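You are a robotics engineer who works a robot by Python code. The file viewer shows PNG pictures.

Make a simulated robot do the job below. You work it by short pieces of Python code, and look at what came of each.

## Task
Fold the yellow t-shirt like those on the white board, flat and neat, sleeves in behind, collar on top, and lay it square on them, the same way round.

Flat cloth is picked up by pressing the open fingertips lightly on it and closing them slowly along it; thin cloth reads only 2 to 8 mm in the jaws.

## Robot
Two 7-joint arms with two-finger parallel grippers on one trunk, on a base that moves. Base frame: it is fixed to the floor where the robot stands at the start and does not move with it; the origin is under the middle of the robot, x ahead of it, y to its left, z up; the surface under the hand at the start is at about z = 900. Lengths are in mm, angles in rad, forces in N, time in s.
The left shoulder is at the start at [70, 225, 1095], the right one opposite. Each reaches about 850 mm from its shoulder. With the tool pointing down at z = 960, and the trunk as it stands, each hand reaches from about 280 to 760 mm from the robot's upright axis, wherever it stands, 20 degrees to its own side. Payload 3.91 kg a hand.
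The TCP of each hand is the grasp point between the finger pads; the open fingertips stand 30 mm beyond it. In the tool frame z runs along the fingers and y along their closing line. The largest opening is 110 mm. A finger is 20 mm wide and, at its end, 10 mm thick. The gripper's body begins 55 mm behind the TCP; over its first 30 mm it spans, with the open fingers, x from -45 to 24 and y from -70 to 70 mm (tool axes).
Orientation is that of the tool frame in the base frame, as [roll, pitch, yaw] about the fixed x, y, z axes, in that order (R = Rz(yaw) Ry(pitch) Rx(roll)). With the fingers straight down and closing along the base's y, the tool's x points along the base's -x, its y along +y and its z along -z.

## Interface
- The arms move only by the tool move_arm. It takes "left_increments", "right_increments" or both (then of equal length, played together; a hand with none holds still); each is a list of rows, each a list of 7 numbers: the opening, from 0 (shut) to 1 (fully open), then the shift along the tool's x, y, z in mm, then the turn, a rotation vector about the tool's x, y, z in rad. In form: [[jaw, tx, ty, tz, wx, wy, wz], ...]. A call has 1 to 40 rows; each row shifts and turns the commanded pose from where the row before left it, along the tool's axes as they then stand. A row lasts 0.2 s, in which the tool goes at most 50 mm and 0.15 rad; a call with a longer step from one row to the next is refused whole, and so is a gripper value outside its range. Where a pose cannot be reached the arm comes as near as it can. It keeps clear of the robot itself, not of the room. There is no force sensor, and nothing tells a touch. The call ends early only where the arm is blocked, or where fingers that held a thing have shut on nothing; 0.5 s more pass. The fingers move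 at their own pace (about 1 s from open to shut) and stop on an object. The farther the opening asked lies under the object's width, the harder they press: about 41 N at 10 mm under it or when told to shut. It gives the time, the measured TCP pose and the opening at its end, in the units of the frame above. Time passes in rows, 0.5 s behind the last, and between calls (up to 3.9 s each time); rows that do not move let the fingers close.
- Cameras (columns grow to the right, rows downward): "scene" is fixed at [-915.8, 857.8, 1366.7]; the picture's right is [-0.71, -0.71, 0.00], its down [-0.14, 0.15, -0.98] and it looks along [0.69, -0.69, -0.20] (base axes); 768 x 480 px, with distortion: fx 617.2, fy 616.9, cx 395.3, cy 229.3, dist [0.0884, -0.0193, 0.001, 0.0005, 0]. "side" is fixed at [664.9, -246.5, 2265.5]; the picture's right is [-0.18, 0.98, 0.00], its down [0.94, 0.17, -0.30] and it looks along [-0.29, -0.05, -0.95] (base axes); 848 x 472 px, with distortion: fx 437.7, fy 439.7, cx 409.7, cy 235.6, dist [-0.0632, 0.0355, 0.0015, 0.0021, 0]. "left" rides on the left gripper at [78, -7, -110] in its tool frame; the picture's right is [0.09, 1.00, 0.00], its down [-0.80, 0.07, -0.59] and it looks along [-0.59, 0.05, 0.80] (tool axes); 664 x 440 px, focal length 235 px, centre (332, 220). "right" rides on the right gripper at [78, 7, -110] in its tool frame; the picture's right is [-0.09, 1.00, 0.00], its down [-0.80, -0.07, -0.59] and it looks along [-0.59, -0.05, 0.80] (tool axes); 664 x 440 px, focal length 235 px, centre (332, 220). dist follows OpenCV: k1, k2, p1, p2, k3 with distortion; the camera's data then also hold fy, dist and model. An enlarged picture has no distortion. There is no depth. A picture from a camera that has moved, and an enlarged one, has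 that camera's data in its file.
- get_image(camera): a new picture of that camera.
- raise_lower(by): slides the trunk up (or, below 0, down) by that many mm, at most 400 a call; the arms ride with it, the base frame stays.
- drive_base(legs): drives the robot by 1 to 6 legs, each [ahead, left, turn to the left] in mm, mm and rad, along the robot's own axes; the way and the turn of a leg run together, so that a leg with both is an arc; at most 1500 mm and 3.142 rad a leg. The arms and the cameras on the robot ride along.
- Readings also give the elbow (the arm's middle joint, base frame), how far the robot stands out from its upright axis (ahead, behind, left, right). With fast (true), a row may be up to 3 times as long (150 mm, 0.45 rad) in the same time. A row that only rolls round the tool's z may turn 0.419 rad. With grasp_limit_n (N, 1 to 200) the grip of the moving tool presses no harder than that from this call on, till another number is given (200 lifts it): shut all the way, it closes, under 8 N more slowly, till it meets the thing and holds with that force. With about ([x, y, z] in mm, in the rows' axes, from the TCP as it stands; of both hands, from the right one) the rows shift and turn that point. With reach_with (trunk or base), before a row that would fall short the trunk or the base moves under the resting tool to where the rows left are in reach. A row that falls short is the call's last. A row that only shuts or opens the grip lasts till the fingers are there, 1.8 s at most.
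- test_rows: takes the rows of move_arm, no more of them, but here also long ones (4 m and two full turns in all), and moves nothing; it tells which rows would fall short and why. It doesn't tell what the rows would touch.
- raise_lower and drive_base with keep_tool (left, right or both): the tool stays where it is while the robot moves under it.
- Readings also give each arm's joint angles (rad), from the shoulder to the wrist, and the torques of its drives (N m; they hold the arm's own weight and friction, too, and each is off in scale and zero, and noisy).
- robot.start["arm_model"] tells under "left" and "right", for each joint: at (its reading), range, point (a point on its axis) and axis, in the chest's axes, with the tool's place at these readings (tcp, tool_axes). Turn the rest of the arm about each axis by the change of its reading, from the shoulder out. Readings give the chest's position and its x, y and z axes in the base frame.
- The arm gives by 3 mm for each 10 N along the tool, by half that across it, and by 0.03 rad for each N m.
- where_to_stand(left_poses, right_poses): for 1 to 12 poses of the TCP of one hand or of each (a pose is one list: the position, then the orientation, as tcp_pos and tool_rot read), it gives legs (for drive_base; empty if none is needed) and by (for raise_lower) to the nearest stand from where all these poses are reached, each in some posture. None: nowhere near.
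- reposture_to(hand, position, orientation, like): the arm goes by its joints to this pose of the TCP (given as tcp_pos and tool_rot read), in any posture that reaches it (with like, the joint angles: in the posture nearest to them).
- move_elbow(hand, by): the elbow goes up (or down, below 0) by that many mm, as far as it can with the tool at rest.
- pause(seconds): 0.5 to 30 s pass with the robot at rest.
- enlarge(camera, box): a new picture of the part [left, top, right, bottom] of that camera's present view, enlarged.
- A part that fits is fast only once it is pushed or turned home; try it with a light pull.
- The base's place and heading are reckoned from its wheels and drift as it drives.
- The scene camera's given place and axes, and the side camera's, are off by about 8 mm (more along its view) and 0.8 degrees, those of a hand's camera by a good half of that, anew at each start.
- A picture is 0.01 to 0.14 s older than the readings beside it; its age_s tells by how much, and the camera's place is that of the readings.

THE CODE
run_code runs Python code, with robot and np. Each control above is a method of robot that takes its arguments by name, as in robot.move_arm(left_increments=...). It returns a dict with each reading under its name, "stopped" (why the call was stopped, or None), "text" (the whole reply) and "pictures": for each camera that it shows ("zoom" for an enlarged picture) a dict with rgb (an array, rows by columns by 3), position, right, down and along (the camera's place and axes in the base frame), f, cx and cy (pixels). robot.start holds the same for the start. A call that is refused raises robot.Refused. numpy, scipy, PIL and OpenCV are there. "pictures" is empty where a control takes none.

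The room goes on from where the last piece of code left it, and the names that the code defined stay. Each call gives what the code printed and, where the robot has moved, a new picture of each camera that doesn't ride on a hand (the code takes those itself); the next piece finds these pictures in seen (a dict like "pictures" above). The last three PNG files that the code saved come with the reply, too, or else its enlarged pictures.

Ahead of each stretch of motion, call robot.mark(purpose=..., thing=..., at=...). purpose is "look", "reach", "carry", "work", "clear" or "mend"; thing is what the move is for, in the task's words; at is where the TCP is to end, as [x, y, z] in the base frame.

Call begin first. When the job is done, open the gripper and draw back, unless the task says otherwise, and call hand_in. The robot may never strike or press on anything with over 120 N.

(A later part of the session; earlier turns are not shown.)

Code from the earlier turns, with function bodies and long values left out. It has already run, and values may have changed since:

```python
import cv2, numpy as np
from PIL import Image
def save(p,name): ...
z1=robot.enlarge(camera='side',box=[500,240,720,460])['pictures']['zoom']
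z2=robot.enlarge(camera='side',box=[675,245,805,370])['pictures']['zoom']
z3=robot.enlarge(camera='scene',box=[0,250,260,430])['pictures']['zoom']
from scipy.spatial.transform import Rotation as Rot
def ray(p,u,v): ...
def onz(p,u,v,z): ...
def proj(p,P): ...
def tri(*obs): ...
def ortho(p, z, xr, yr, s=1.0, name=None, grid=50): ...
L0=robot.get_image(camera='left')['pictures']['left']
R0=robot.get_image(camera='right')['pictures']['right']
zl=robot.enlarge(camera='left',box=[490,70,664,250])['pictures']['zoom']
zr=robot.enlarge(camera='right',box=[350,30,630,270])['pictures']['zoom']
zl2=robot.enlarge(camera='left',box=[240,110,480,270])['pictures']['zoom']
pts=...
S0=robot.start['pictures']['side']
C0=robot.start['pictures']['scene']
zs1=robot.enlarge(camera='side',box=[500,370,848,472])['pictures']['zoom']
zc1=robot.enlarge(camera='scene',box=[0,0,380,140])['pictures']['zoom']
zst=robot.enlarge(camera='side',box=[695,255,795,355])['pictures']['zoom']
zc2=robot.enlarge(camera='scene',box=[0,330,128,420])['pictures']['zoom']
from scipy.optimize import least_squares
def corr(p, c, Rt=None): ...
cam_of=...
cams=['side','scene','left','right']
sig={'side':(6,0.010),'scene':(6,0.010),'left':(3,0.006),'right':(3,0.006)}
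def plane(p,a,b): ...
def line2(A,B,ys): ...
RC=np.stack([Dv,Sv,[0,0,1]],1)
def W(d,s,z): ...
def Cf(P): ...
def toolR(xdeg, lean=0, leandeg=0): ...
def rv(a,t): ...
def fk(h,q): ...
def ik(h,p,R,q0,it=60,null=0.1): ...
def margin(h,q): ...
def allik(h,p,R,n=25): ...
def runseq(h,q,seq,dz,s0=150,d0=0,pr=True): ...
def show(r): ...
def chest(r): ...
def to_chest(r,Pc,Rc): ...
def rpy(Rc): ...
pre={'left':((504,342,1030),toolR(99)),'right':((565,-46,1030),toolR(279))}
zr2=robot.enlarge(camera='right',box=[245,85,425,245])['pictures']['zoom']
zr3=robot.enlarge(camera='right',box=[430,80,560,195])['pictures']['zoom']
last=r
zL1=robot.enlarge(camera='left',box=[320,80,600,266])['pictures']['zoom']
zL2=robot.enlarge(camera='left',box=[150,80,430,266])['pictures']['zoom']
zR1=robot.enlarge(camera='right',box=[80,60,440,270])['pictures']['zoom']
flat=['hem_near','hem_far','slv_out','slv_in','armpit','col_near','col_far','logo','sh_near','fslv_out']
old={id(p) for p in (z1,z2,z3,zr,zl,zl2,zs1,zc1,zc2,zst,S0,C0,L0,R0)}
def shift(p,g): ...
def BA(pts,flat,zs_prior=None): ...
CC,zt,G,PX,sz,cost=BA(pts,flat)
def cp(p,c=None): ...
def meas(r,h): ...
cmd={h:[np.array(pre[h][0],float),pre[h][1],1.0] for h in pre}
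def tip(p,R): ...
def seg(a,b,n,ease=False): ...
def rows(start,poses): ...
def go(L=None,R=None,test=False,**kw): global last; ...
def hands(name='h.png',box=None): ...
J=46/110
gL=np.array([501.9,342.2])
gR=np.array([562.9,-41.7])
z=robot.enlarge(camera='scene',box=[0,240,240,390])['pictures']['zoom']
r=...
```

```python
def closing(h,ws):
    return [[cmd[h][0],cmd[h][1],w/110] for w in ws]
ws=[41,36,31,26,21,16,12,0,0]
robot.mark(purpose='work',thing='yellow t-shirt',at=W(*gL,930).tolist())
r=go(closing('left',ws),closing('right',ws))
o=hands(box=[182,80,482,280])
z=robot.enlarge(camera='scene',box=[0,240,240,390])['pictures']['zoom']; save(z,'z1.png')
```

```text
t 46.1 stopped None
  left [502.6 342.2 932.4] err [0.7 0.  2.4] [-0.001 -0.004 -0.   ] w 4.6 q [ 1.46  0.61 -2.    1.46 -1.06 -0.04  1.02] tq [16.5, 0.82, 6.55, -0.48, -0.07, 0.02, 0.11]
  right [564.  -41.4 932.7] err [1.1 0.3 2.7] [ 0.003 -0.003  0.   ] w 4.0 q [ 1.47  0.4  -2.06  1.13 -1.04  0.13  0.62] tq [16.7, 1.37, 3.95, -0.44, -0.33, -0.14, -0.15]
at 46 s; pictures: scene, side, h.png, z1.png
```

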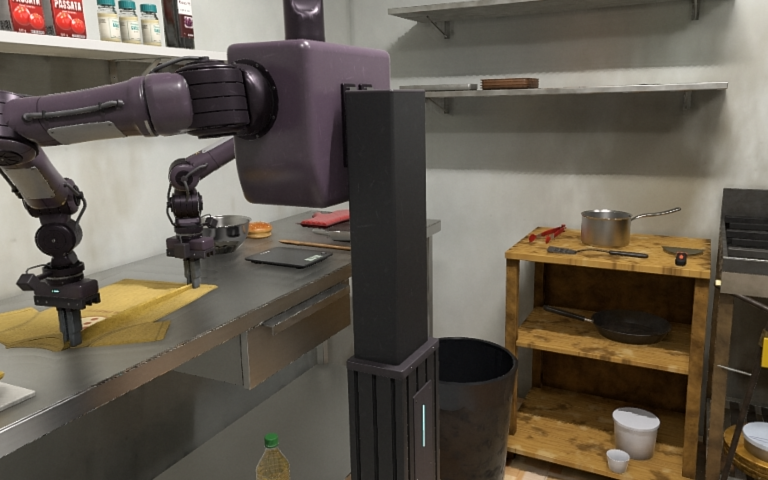

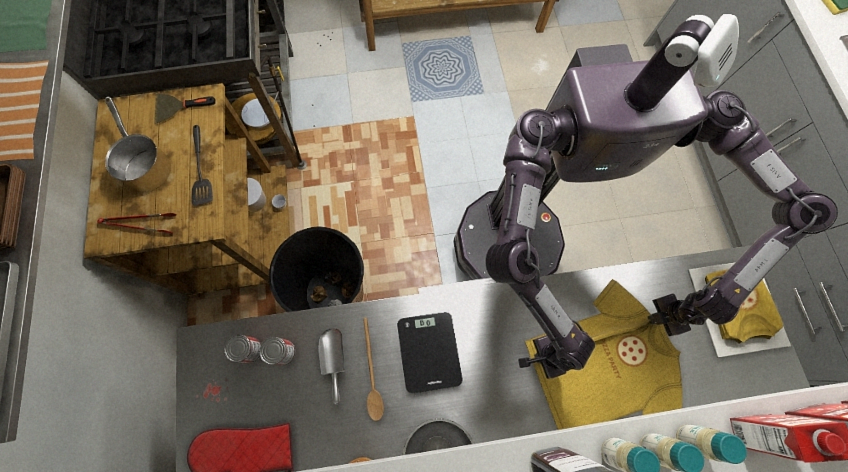

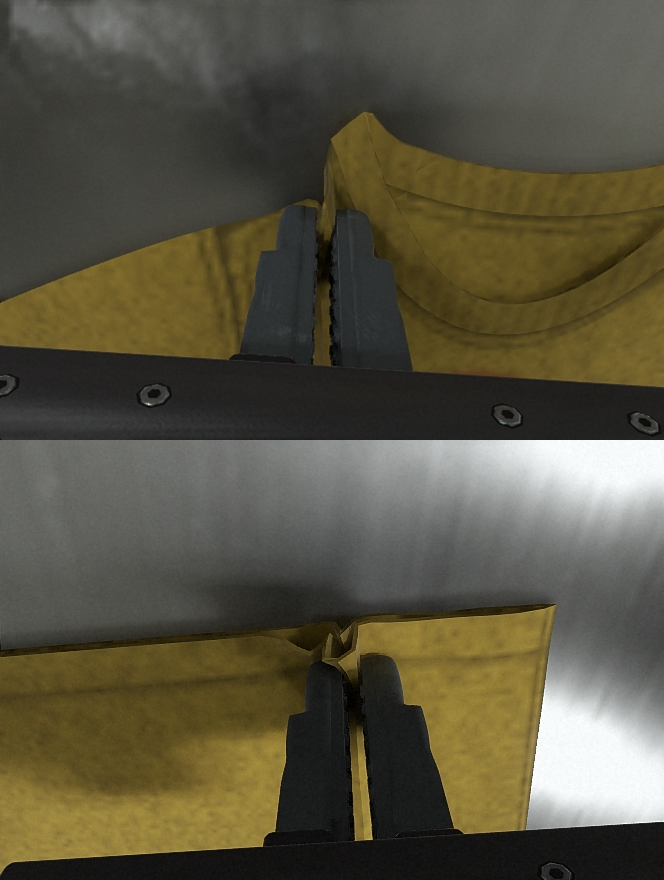

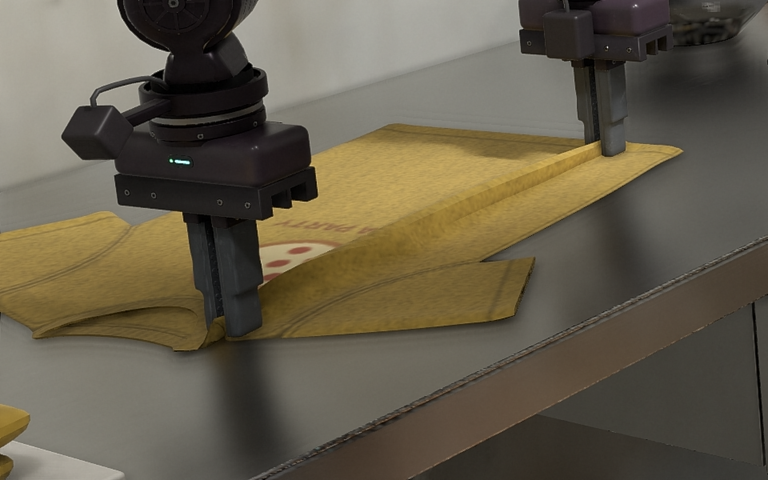

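```python
def curve(a,b,n,pw_h,pw_z):
    out=[];w=Rot.from_matrix(a[1].T@b[1]).as_rotvec();A=np.array(a[0],float);B=np.array(b[0],float)
    for i in range(1,n+1):
        f=i/n;f=0.5*f+0.5*(0.5-0.5*np.cos(np.pi*f))
        out.append([A+(B-A)*np.array([f**pw_h,f**pw_h,f**pw_z]),a[1]@Rot.from_rotvec(w*f**pw_h).as_matrix(),a[2]+f*(b[2]-a[2])])
    return out
tL=[np.array([575,345,1120.]),toolR(90),0];tR=[np.array([575,-45,1120.]),toolR(270),0]
Lp=curve(cmd['left'],tL,12,1.4,1);Rp=curve(cmd['right'],tR,12,1.4,1)
t=go(Lp,Rp,test=True)
```

```text
every row is in reach
at 46 s; pictures: scene, side
```

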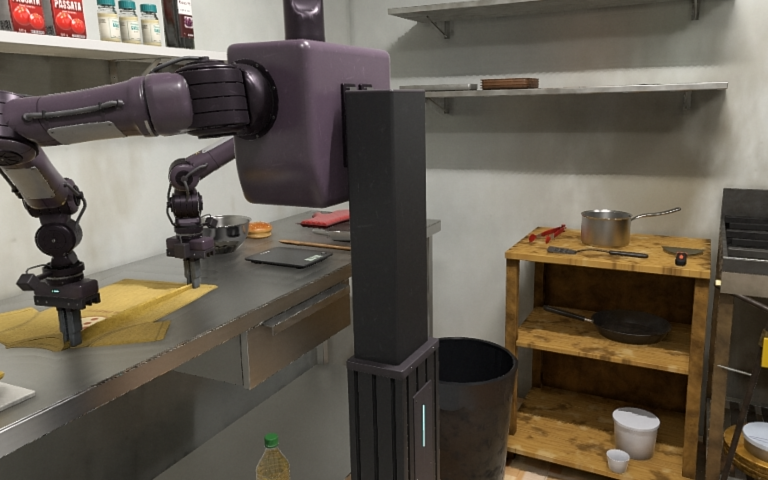

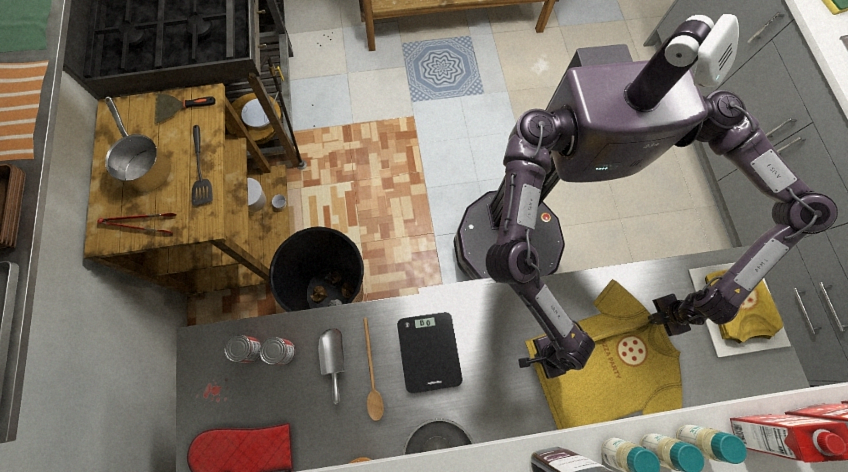

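```python
robot.mark(purpose='work',thing='yellow t-shirt',at=W(*tL[0]).tolist())
r=go(Lp,Rp)
o=hands()
z=robot.enlarge(camera='scene',box=[0,170,300,380])['pictures']['zoom']; save(z,'z1.png')
z=robot.enlarge(camera='side',box=[500,260,760,440])['pictures']['zoom']; save(z,'z2.png')
```

```text
t 49.7 stopped None
  left [ 575.1  345.6 1119.9] err [ 0.1  0.6 -0.1] [-0.003 -0.    -0.002] w 4.4 q [ 1.9   0.51 -2.08  1.36 -1.28  0.35  0.83] tq [19.63, -0.32, 7.33, -3.24, -0.18, 0.06, 0.07]
  right [ 575.7  -44.6 1120.3] err [0.7 0.4 0.3] [ 0.     0.002 -0.002] w 4.0 q [ 1.89  0.47 -2.08  1.34 -1.28  0.36  0.85] tq [19.5, 0.05, 5.94, -2.8, -0.12, -0.07, -0.17]
at 50 s; pictures: scene, side, h.png, z1.png, z2.png
```

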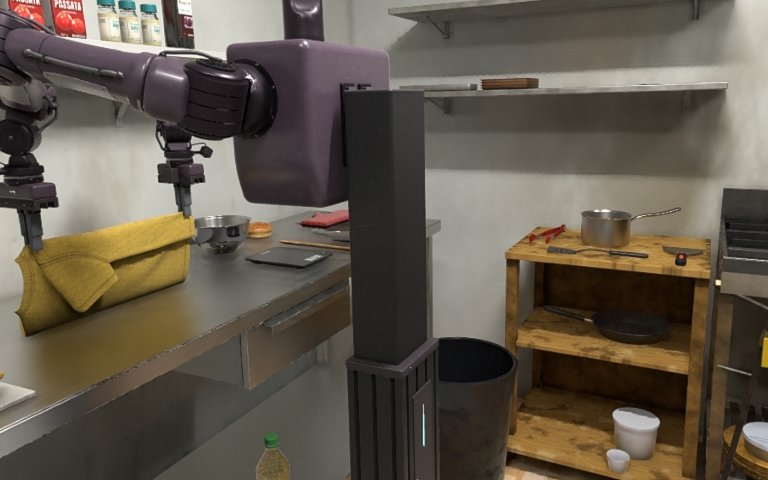

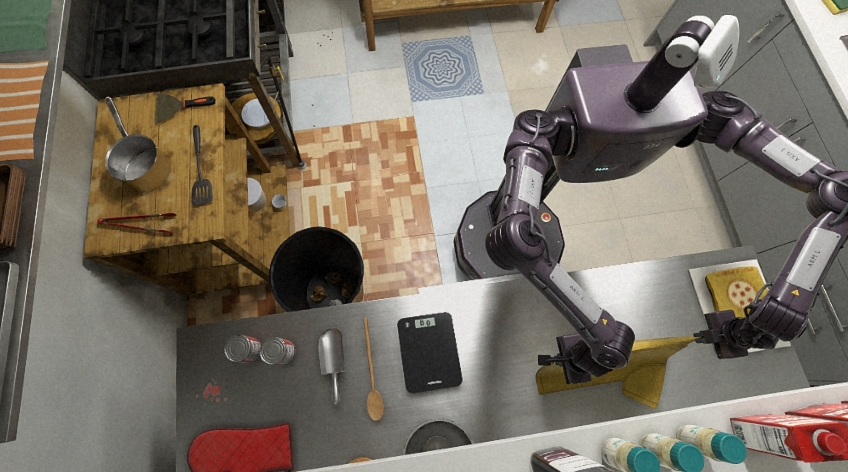

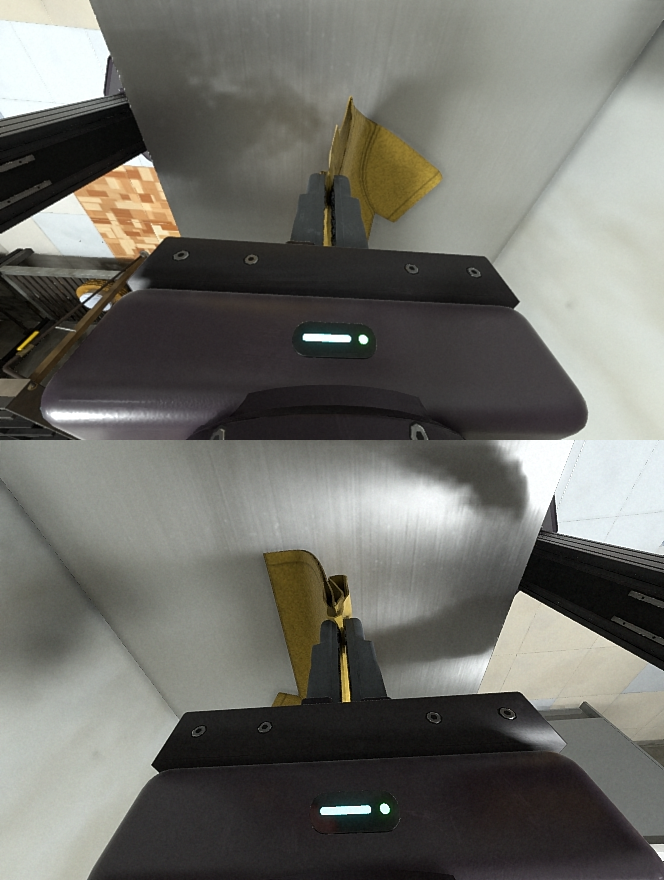

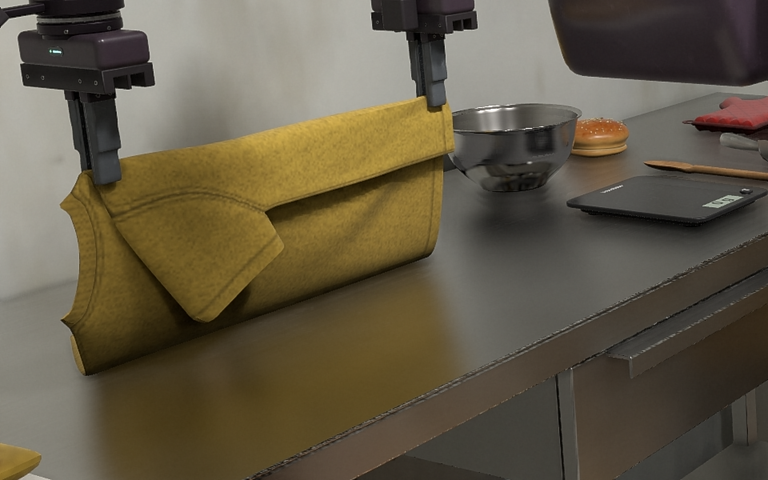

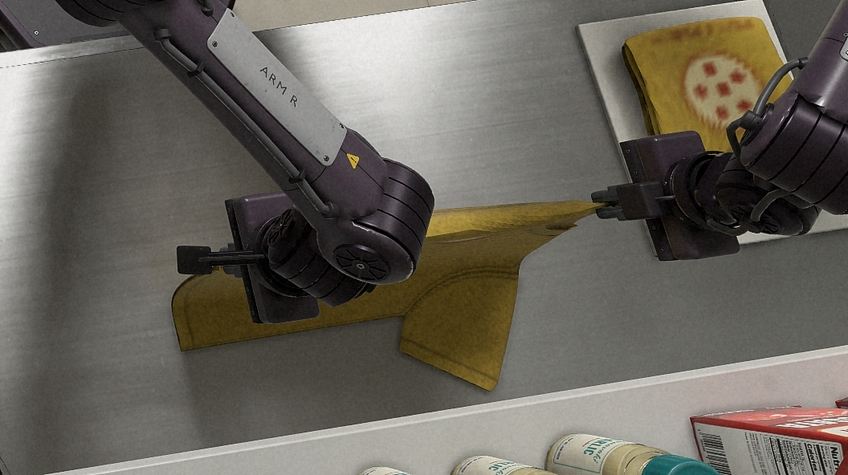

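```python
from scipy.interpolate import PchipInterpolator
def tippath(keys,n,j=0):
    # keys: rows of (d,s,z of fingertip, xdeg, lean, leandeg)
    K=np.array(keys,float);u=np.r_[0,np.cumsum(np.linalg.norm(np.diff(K[:,:3],axis=0),axis=1)+1e-3)];u/=u[-1]
    F=PchipInterpolator(u,K);out=[]
    for i in range(1,n+1):
        f=i/n;f=0.5*f+0.5*(0.5-0.5*np.cos(np.pi*f));k=F(f);R=toolR(k[3],k[4],k[5]);out.append([tip(k[:3],R),R,j])
    return out
prof=[(575,1090,0),(530,1052,8),(470,997,20),(420,948,33),(380,913,45)]
Lp=tippath([(d,345,z,90,l,0) for d,z,l in prof],18);Rp=tippath([(d,-45,z,270,l,0) for d,z,l in prof],18)
t=go(Lp,Rp,test=True)
if 'every row' in t['text']:
    robot.mark(purpose='work',thing='yellow t-shirt',at=W(*Lp[-1][0]).tolist())
    r=go(Lp,Rp)
    o=hands()
    z=robot.enlarge(camera='scene',box=[0,220,260,400])['pictures']['zoom']; save(z,'z1.png')
    z=robot.enlarge(camera='side',box=[490,240,750,420])['pictures']['zoom']; save(z,'z2.png')
```

```text
every row is in reach
t 54.3 stopped None
  left [358.4 344.9 934.7] err [-0.4 -0.1  0.5] [ 0.     0.007 -0.002] w 4.4 q [ 1.18  0.92 -2.55  2.15  0.93 -1.05 -0.28] tq [9.23, 2.25, 3.69, 4.0, 1.02, 0.18, 0.1]
  right [359.  -45.1 934.3] err [ 0.2 -0.1  0.1] [0.003 0.004 0.001] w 4.0 q [ 1.18  0.88 -2.56  2.14  0.93 -1.07 -0.26] tq [9.36, 2.58, 2.96, 4.89, 1.25, -0.01, -0.12]
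at 55 s; pictures: scene, side, h.png, z1.png, z2.png
```

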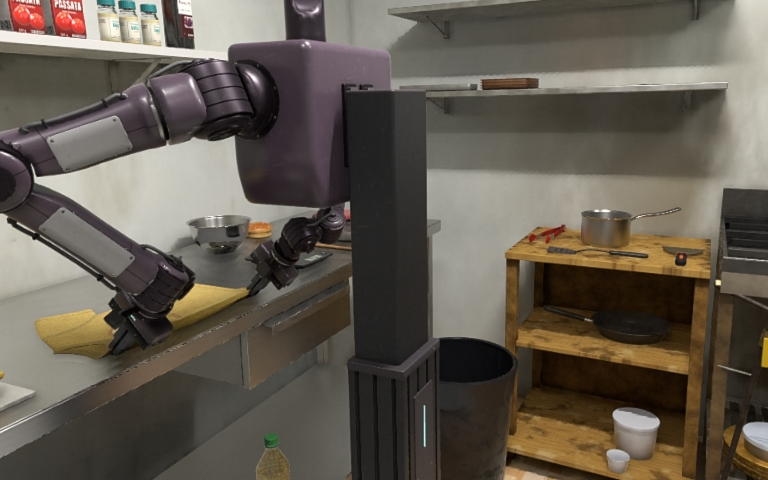

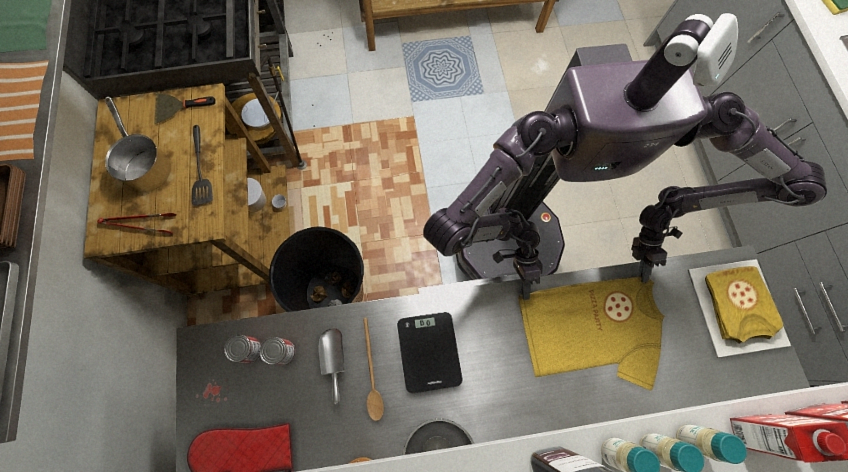

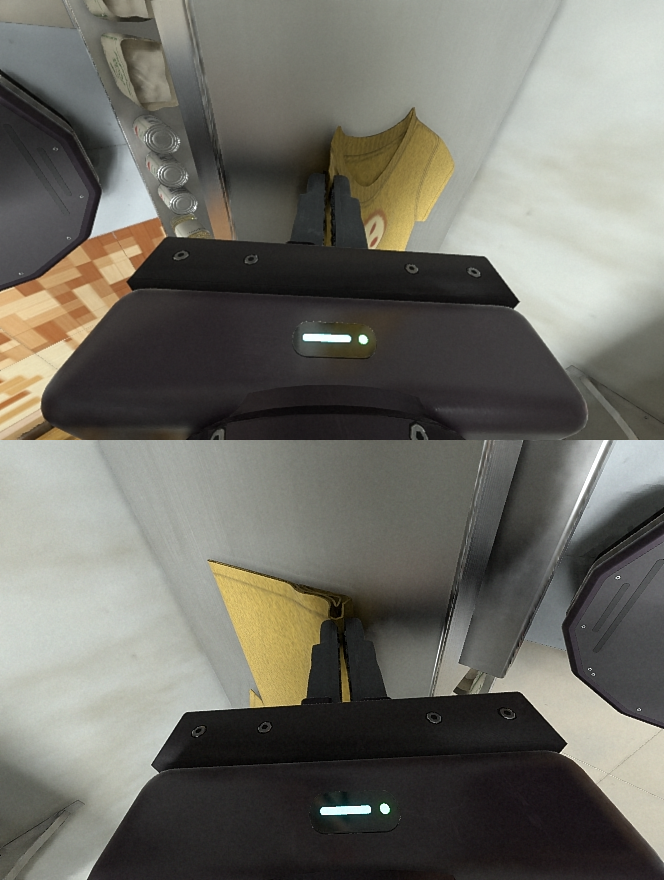

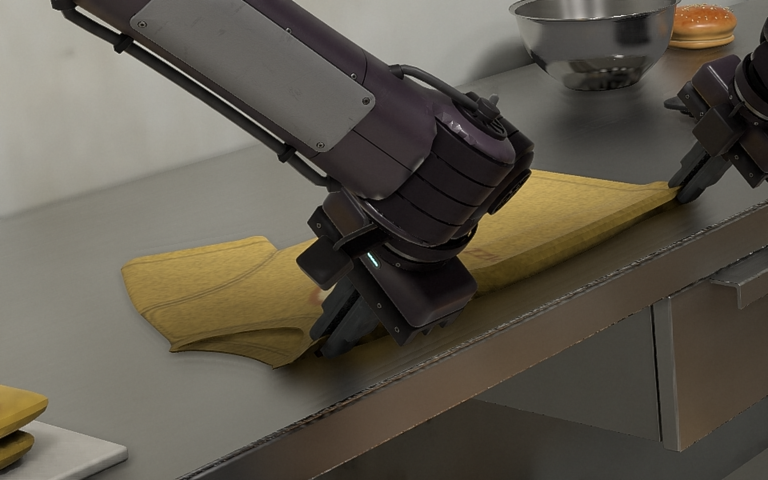

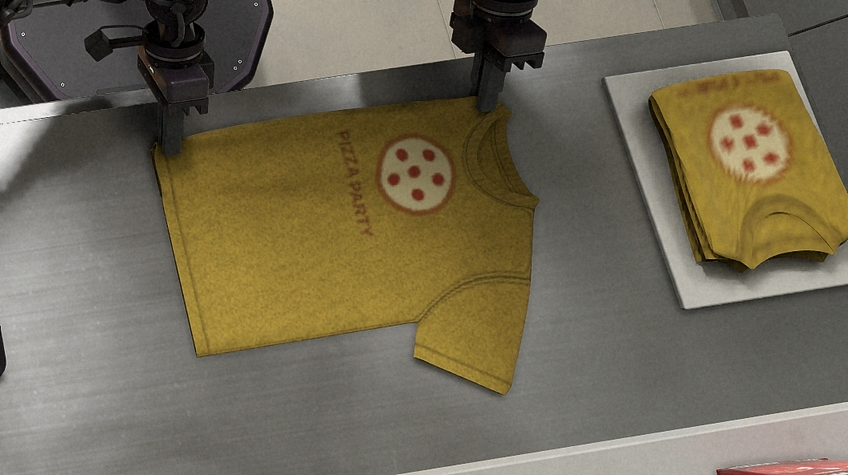

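```python
def release(h,s,xd):
    R=toolR(xd,45,0);up=np.array([0.707,0,0.707]);p=cmd[h][0]
    P=[[p+up*3,R,22/110],[p+up*6,R,22/110],[p+up*8,R,22/110],[p+up*8.5,R,22/110]]
    p=P[-1][0]
    P+=[[p+[-9,0,5],R,22/110],[p+[-20,0,13],R,22/110],[p+[-29,0,28],R,22/110]]
    P+=curve(P[-1],[np.array([500,s,1020.]),toolR(xd),J],9,1.5,0.8)
    return P
Lp=release('left',345,90);Rp=release('right',-45,270)
t=go(Lp,Rp,test=True)
if 'every row' in t['text']:
    robot.mark(purpose='clear',thing='yellow t-shirt',at=W(*Lp[-1][0]).tolist())
    r=go(Lp,Rp)
    o=hands()
    z=robot.enlarge(camera='scene',box=[0,240,260,400])['pictures']['zoom']; save(z,'z1.png')
    z=robot.enlarge(camera='side',box=[490,240,750,420])['pictures']['zoom']; save(z,'z2.png')
```

```text
every row is in reach
t 59.3 stopped None
  left [ 500.7  345.1 1019.8] err [ 0.7  0.1 -0.2] [ 0.002 -0.     0.002] w 44.3 q [ 1.37  0.73 -1.57  1.57 -1.44 -0.16  0.84] tq [17.39, 0.81, 8.51, 0.55, -0.05, 0.1, 0.09]
  right [ 500.6  -44.4 1019.6] err [ 0.6  0.6 -0.4] [-0.002  0.002 -0.002] w 44.6 q [ 1.34  0.69 -1.52  1.55 -1.46 -0.18  0.85] tq [17.3, 0.94, 7.39, 1.19, -0.02, -0.15, -0.12]
at 59 s; pictures: scene, side, h.png, z1.png, z2.png
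```

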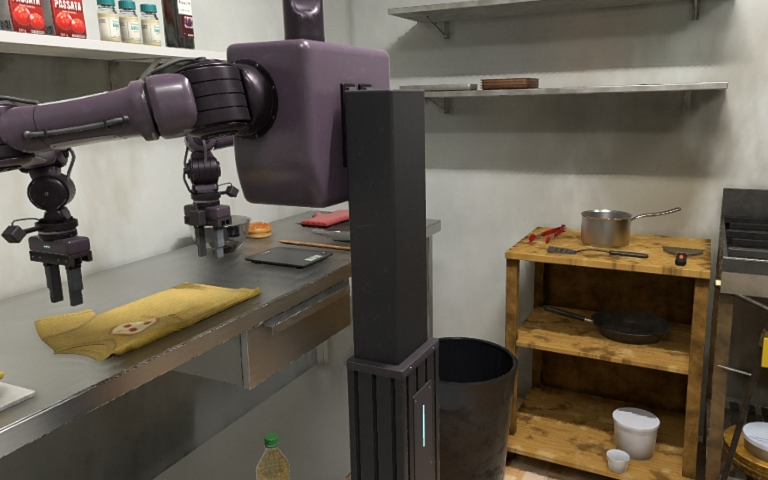

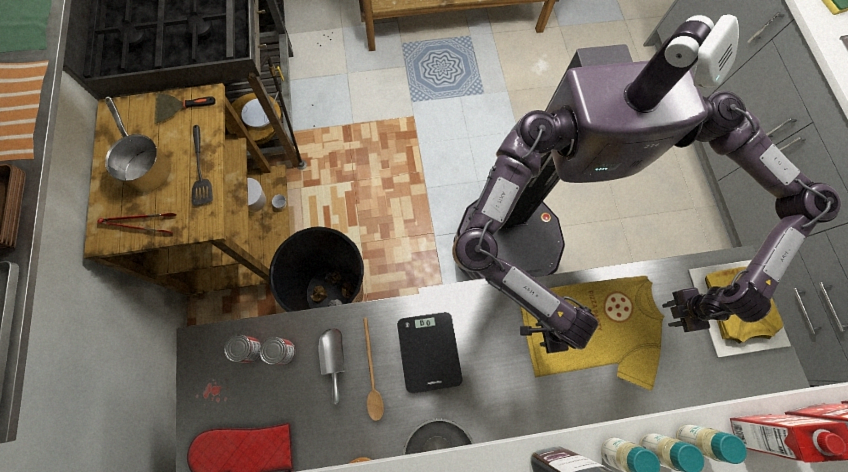

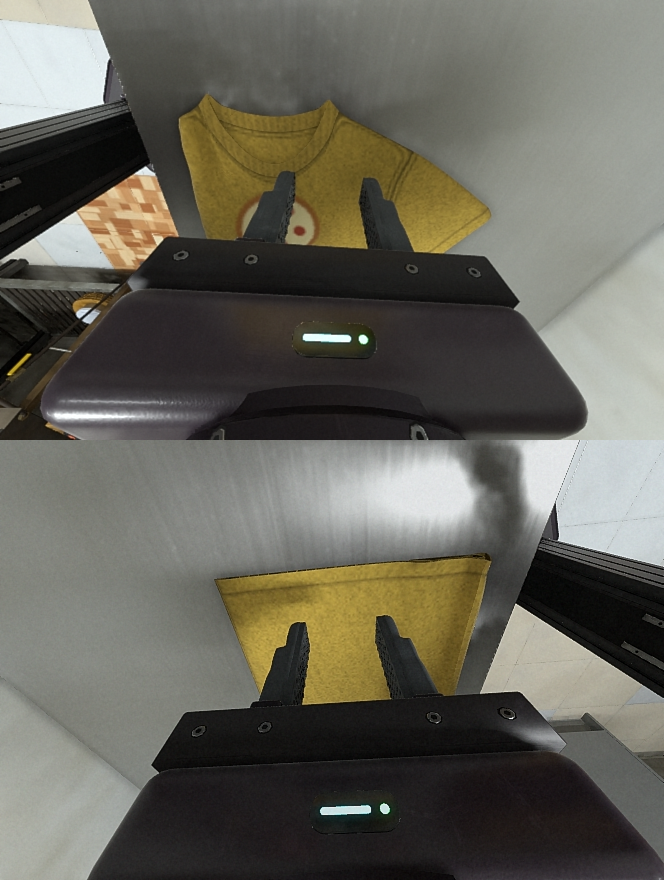

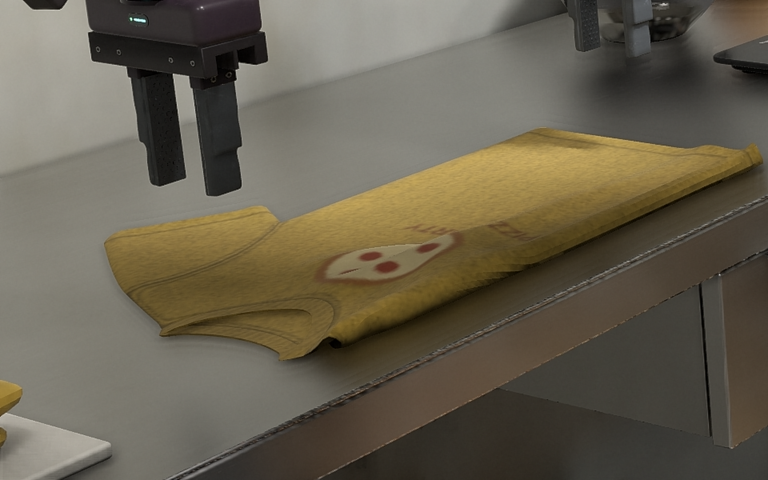

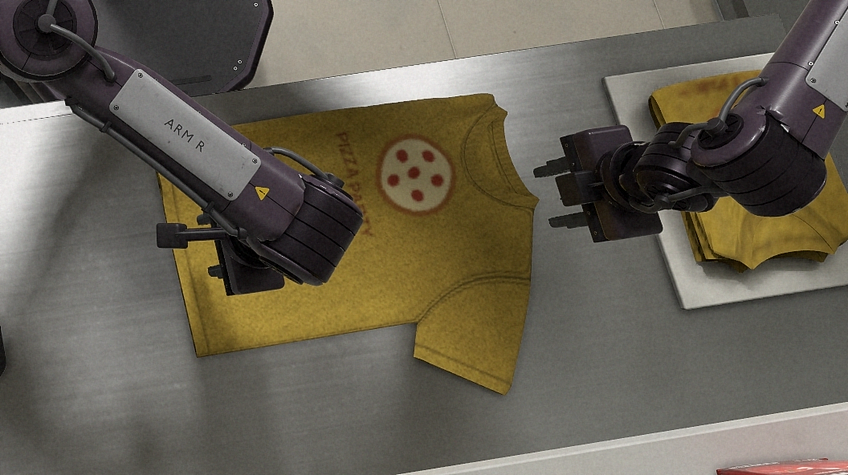

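```python
CC,zt,G,PX,sz,cost=BA(pts,flat,(904,0.7))
print(zt,cost,G)
for c in cams: print(c,CC[c].round(4).tolist())
for k in PX: print(k,Cf(PX[k]).round(1))
def toC(p):
    q=dict(p)
    for k in ('position','right','down','along'): q[k]=Cf(p[k])
    return q
def oc(p,c,z,dr,sr,s=1.5,name=None,grid=50): return ortho(toC(cp(p,c)),z,dr,sr,s,name,grid)
a=oc(z,'side',906,(310,750),(-110,440),1.8,'o1.png')
hl=robot.enlarge(camera='left',box=[165,70,505,270])['pictures']['zoom'];hr=robot.enlarge(camera='right',box=[190,80,520,270])['pictures']['zoom']
Image.fromarray(np.hstack([oc(hl,'left',905,(310,750),(200,440),2),oc(hr,'right',905,(310,750),(-110,130),2)])).save('o2.png')
zz=robot.enlarge(camera='scene',box=[85,305,205,370])['pictures']['zoom']; save(zz,'z1.png')
```

```text
903.8806306166242 30.170362303939278 [-1.14452554 -0.60146219  0.00429335]
side [4.9713, -0.5727, -0.5859, 0.0019, 0.0056, -0.0025]
scene [-2.2428, -0.3931, 1.7026, 0.0001, -0.005, 0.0194]
left [2.6388, 6.744, -3.5508, 0.0096, 0.0042, 0.0054]
right [-5.3682, -0.0225, 2.3777, -0.0007, 0.0017, 0.0014]
hem_near [488.8 -73.9 903.8]
slv_out [342.9 246.1 903.1]
slv_in [413.4 163.2 905.2]
armpit [446.1 182.5 903.9]
col_near [527.3 386.5 903. ]
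col_far [633.3 403.3 903.6]
logo [600.5 251.4 904.6]
board_nr [366.3 506.9 907.2]
board_fr [641.5 506.8 909.4]
slogo [468.3 623.7 948.6]
scol [609.  577.  942.6]
cap1 [ 714.8   -4.2 1611.1]
cap2 [ 719.2  -68.8 1611.5]
cap3 [ 716.6 -130.9 1611.5]
sh_near [447.2 330.8 903.8]
hem_far [812.8 -21.9 904.8]
fslv_out [852.1 327.  902.3]
board_nl [364.5 742.9 910.9]
board_fl [639.1 740.7 916.2]
scol2 [605.9 676.  943.7]
at 59 s; pictures: o1.png, o2.png, z1.png
```

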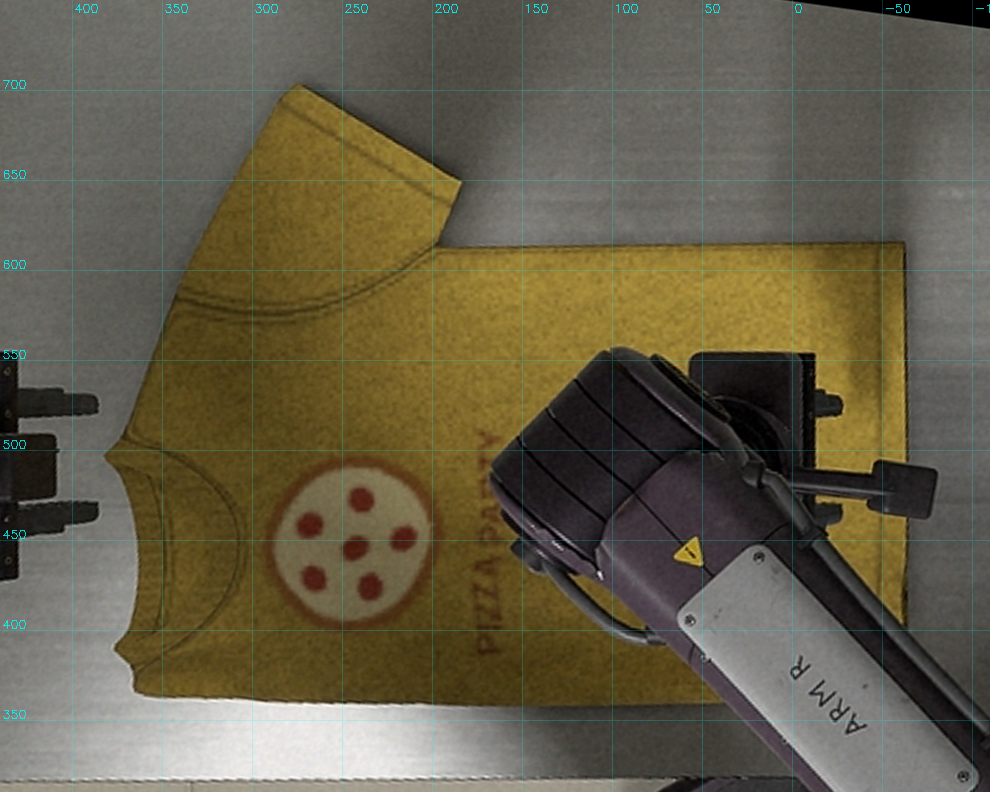

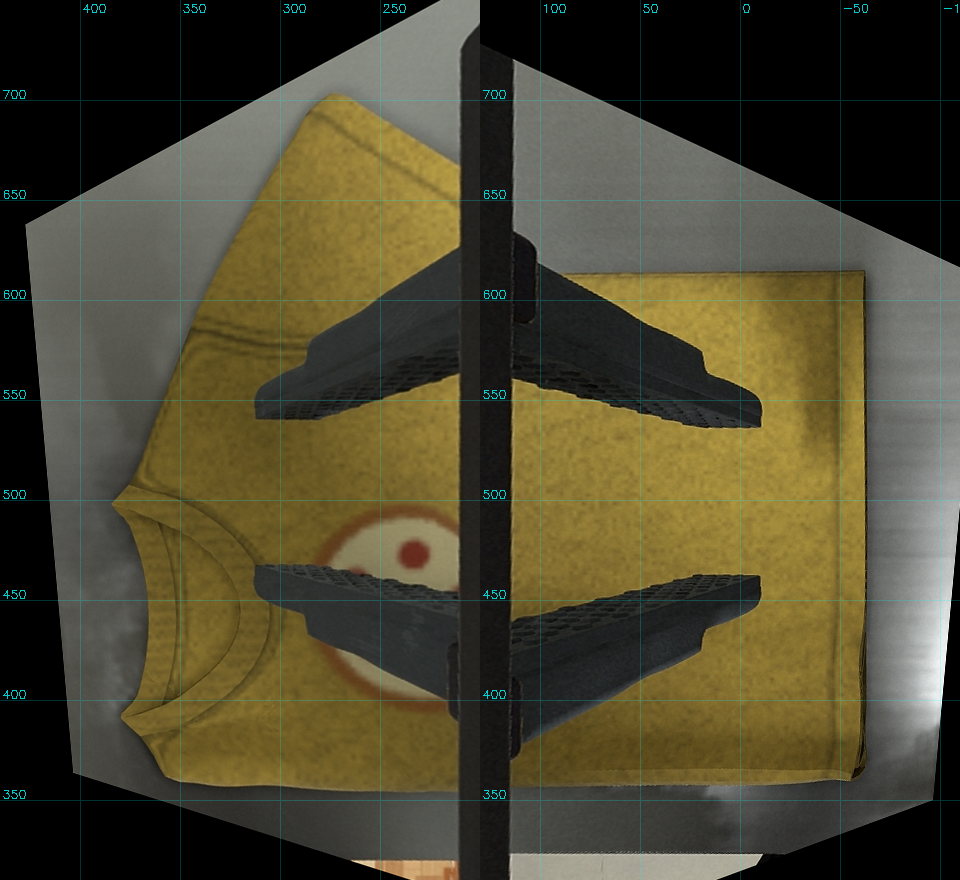

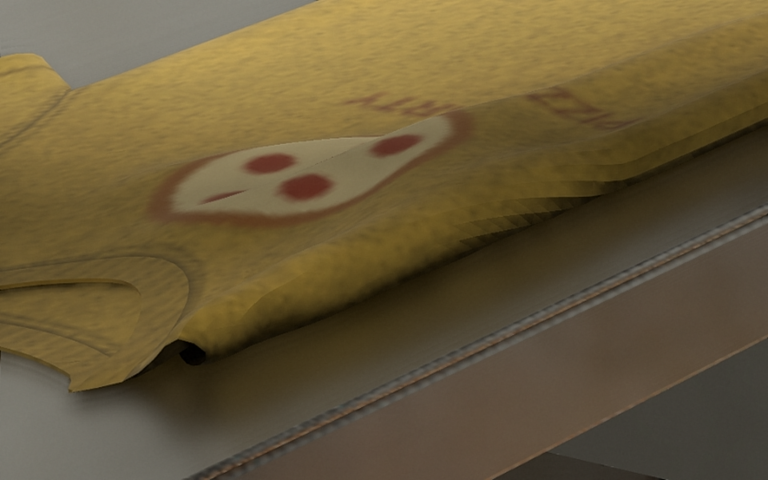

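```python
gL=np.array([533,340.]);gR=np.array([535,-42.])
def approach(h,g,xd,zc=930):
    P=curve(cmd[h],[np.array([*g,940]),toolR(xd),J],6,0.7,1.1)
    P+=[[np.array([*g,z]),toolR(xd),J] for z in (934,zc,zc)]
    return P
robot.mark(purpose='reach',thing='yellow t-shirt',at=W(*gL,930).tolist())
r=go(approach('left',gL,90),approach('right',gR,270))
o=hands(box=[182,80,482,280])
# offline check of the rest of this fold
def plan2(s,xd,lean):
    up=[(512,903,0),(506,945,0),(485,995,0),(445,1035,0),(400,1058,0),(362,1068,0)]
    dn=[(362,1068,0),(378,1054,0),(420,1008,5),(468,956,lean*0.6),(512,912,lean)]
    return tippath([(d,s,z,xd,l,180) for d,z,l in up],8)+tippath([(d,s,z,xd,l,180) for d,z,l in dn],8)
for lean in (30,20):
    t=go(plan2(340,90,lean),plan2(-42,270,lean),test=True)
```

```text
t 61.1 stopped None
  left [533.8 339.9 932.3] err [ 0.8 -0.1  2.3] [ 0.    -0.002  0.002] w 44.3 q [ 1.33  0.56 -1.78  1.26 -1.18 -0.1   0.71] tq [16.17, 0.7, 6.02, -0.17, -0.12, 0.14, 0.06]
  right [535.9 -41.8 932.7] err [0.9 0.2 2.7] [-0.    -0.002 -0.004] w 44.6 q [ 1.3   0.52 -1.74  1.23 -1.21 -0.12  0.7 ] tq [16.25, 0.77, 5.05, 0.36, 0.0, 0.02, -0.14]
left hand would fall short: row 16 (row 16: joint 3 at its end (1 is at the shoulder); short by 12.0 mm and 0.035 rad; another posture of the arm reaches the last pose; with reach_with the robot looks for a place from which the rows are in reach)
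right hand would fall short: row 16 (row 16: joint 3 at its end (1 is at the shoulder); short by 13.0 mm and 0.035 rad; another posture of the arm reaches the last pose; with reach_with the robot looks for a place from which the rows are in reach)
every row is in reach
at 61 s; pictures: scene, side, h.png
```

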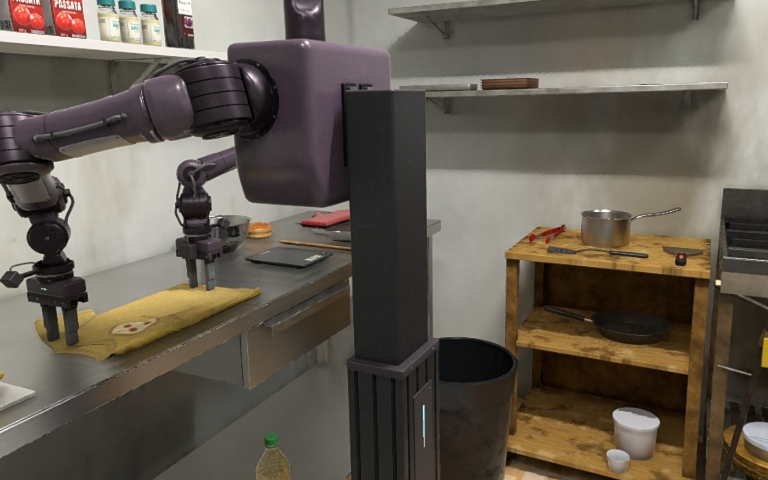

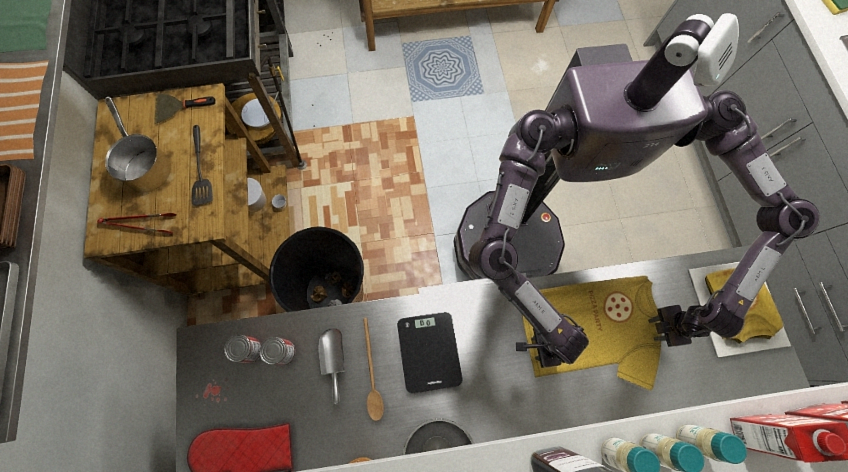

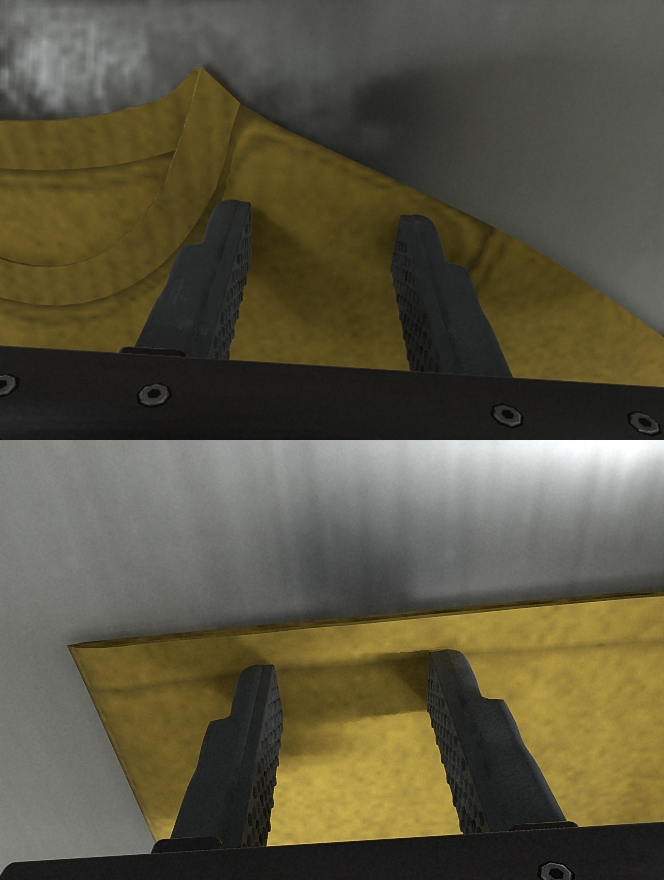

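```python
ws=[40,36,32,28,24,20,16,12,0,0,0,0]
sh=[0.3,2,4,6,8,10,12,14,16,19,20,20.2]
def pinch(h,dirv):
    return [[cmd[h][0]+np.array(dirv)*x,cmd[h][1],w/110] for w,x in zip(ws,sh)]
robot.mark(purpose='work',thing='yellow t-shirt',at=W(513,340,930).tolist())
r=go(pinch('left',[-1,0,0]),pinch('right',[-1,0,0]))
o=hands(box=[182,80,482,280])
z=robot.enlarge(camera='scene',box=[10,240,270,400])['pictures']['zoom']; save(z,'z1.png')
```

```text
t 68.6 stopped None
  left [515.1 339.1 932.1] err [ 2.3 -0.9  2.1] [-0.    -0.002 -0.002] w 4.6 q [ 1.32  0.6  -1.77  1.36 -1.19 -0.14  0.75] tq [14.84, 1.25, 5.67, 0.22, -0.45, 0.22, 0.1]
  right [517.6 -41.1 932.7] err [2.8 0.9 2.7] [-0.002 -0.004 -0.004] w 5.1 q [ 1.29  0.57 -1.73  1.33 -1.21 -0.16  0.74] tq [14.53, 1.39, 5.01, 1.33, -0.5, 0.03, -0.08]
at 69 s; pictures: scene, side, h.png, z1.png
```

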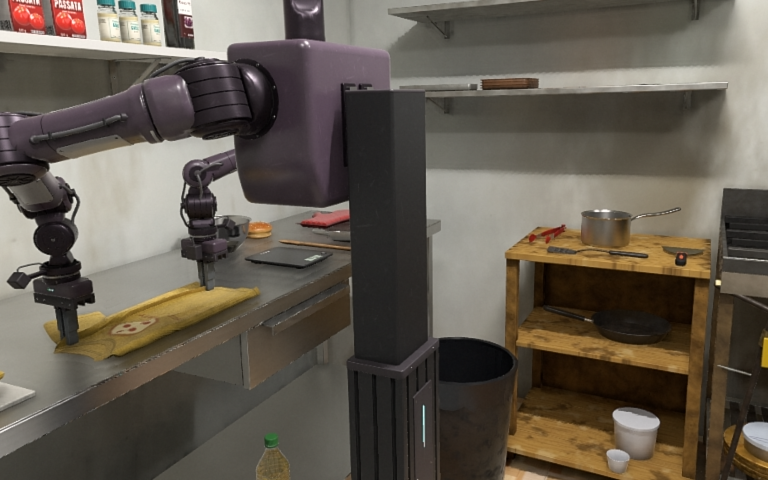

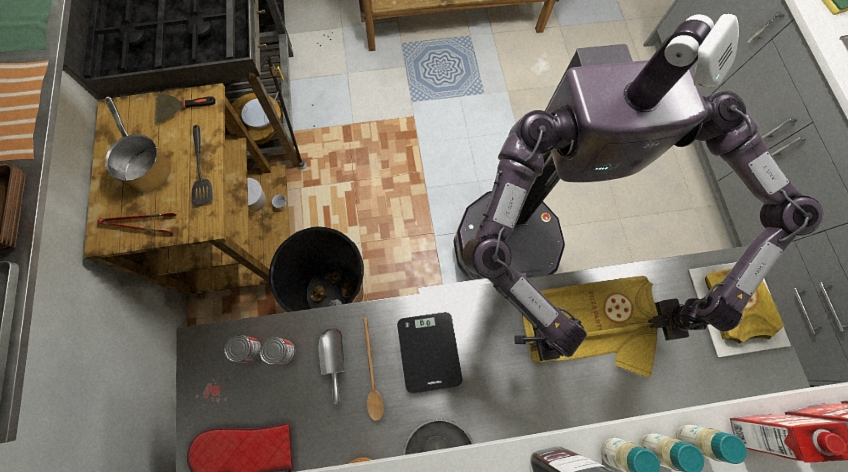

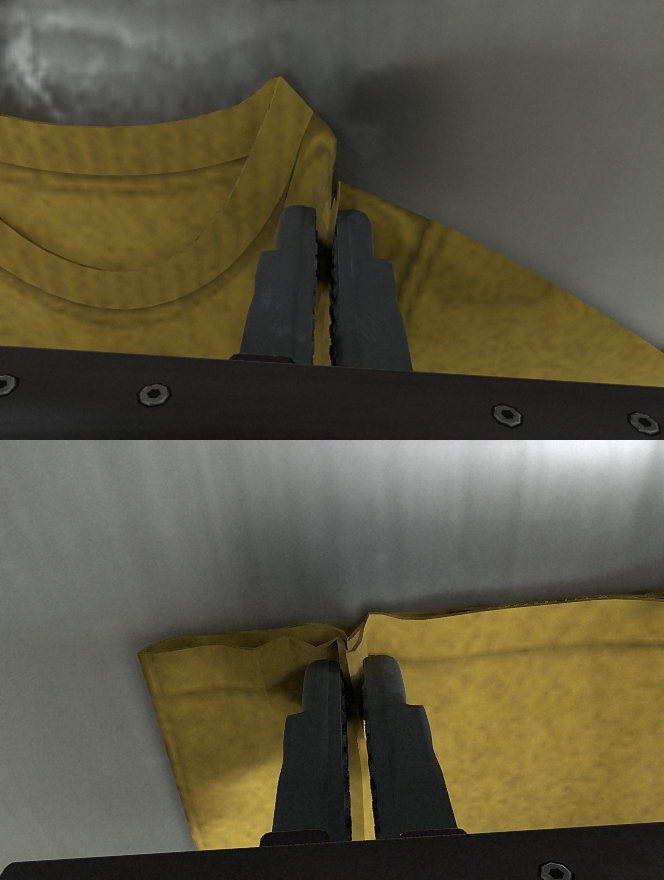

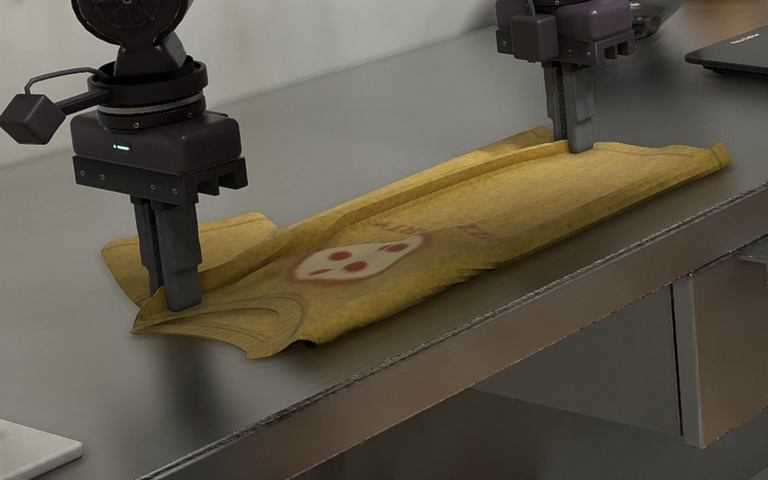

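```python
up=[(513,901,0),(506,945,0),(485,995,0),(447,1033,0),(405,1056,0),(368,1066,0)]
Lp=tippath([(d,340.5,z,90,l,180) for d,z,l in up],14);Rp=tippath([(d+2,-42.5,z,270,l,180) for d,z,l in up],14)
robot.mark(purpose='work',thing='yellow t-shirt',at=W(*Lp[-1][0]).tolist())
r=go(Lp,Rp)
o=hands(box=[182,60,512,280])
z=robot.enlarge(camera='scene',box=[20,190,300,390])['pictures']['zoom']; save(z,'z1.png')
z=robot.enlarge(camera='side',box=[500,250,720,390])['pictures']['zoom']; save(z,'z2.png')
```

```text
t 71.9 stopped None
  left [ 368.2  340.2 1095.5] err [ 0.2 -0.3 -0.5] [ 0.     0.002 -0.   ] w 4.6 q [ 1.96  0.9  -2.07  2.24 -1.28  0.07  1.3 ] tq [13.14, -1.75, 7.12, -1.3, -0.15, 0.14, 0.09]
  right [ 370.6  -42.6 1096. ] err [ 0.6 -0.1  0. ] [-0.004  0.002 -0.004] w 5.1 q [ 1.96  0.86 -2.05  2.22 -1.28  0.08  1.31] tq [13.67, -1.46, 6.46, -0.96, -0.27, -0.03, -0.13]
at 72 s; pictures: scene, side, h.png, z1.png, z2.png
```

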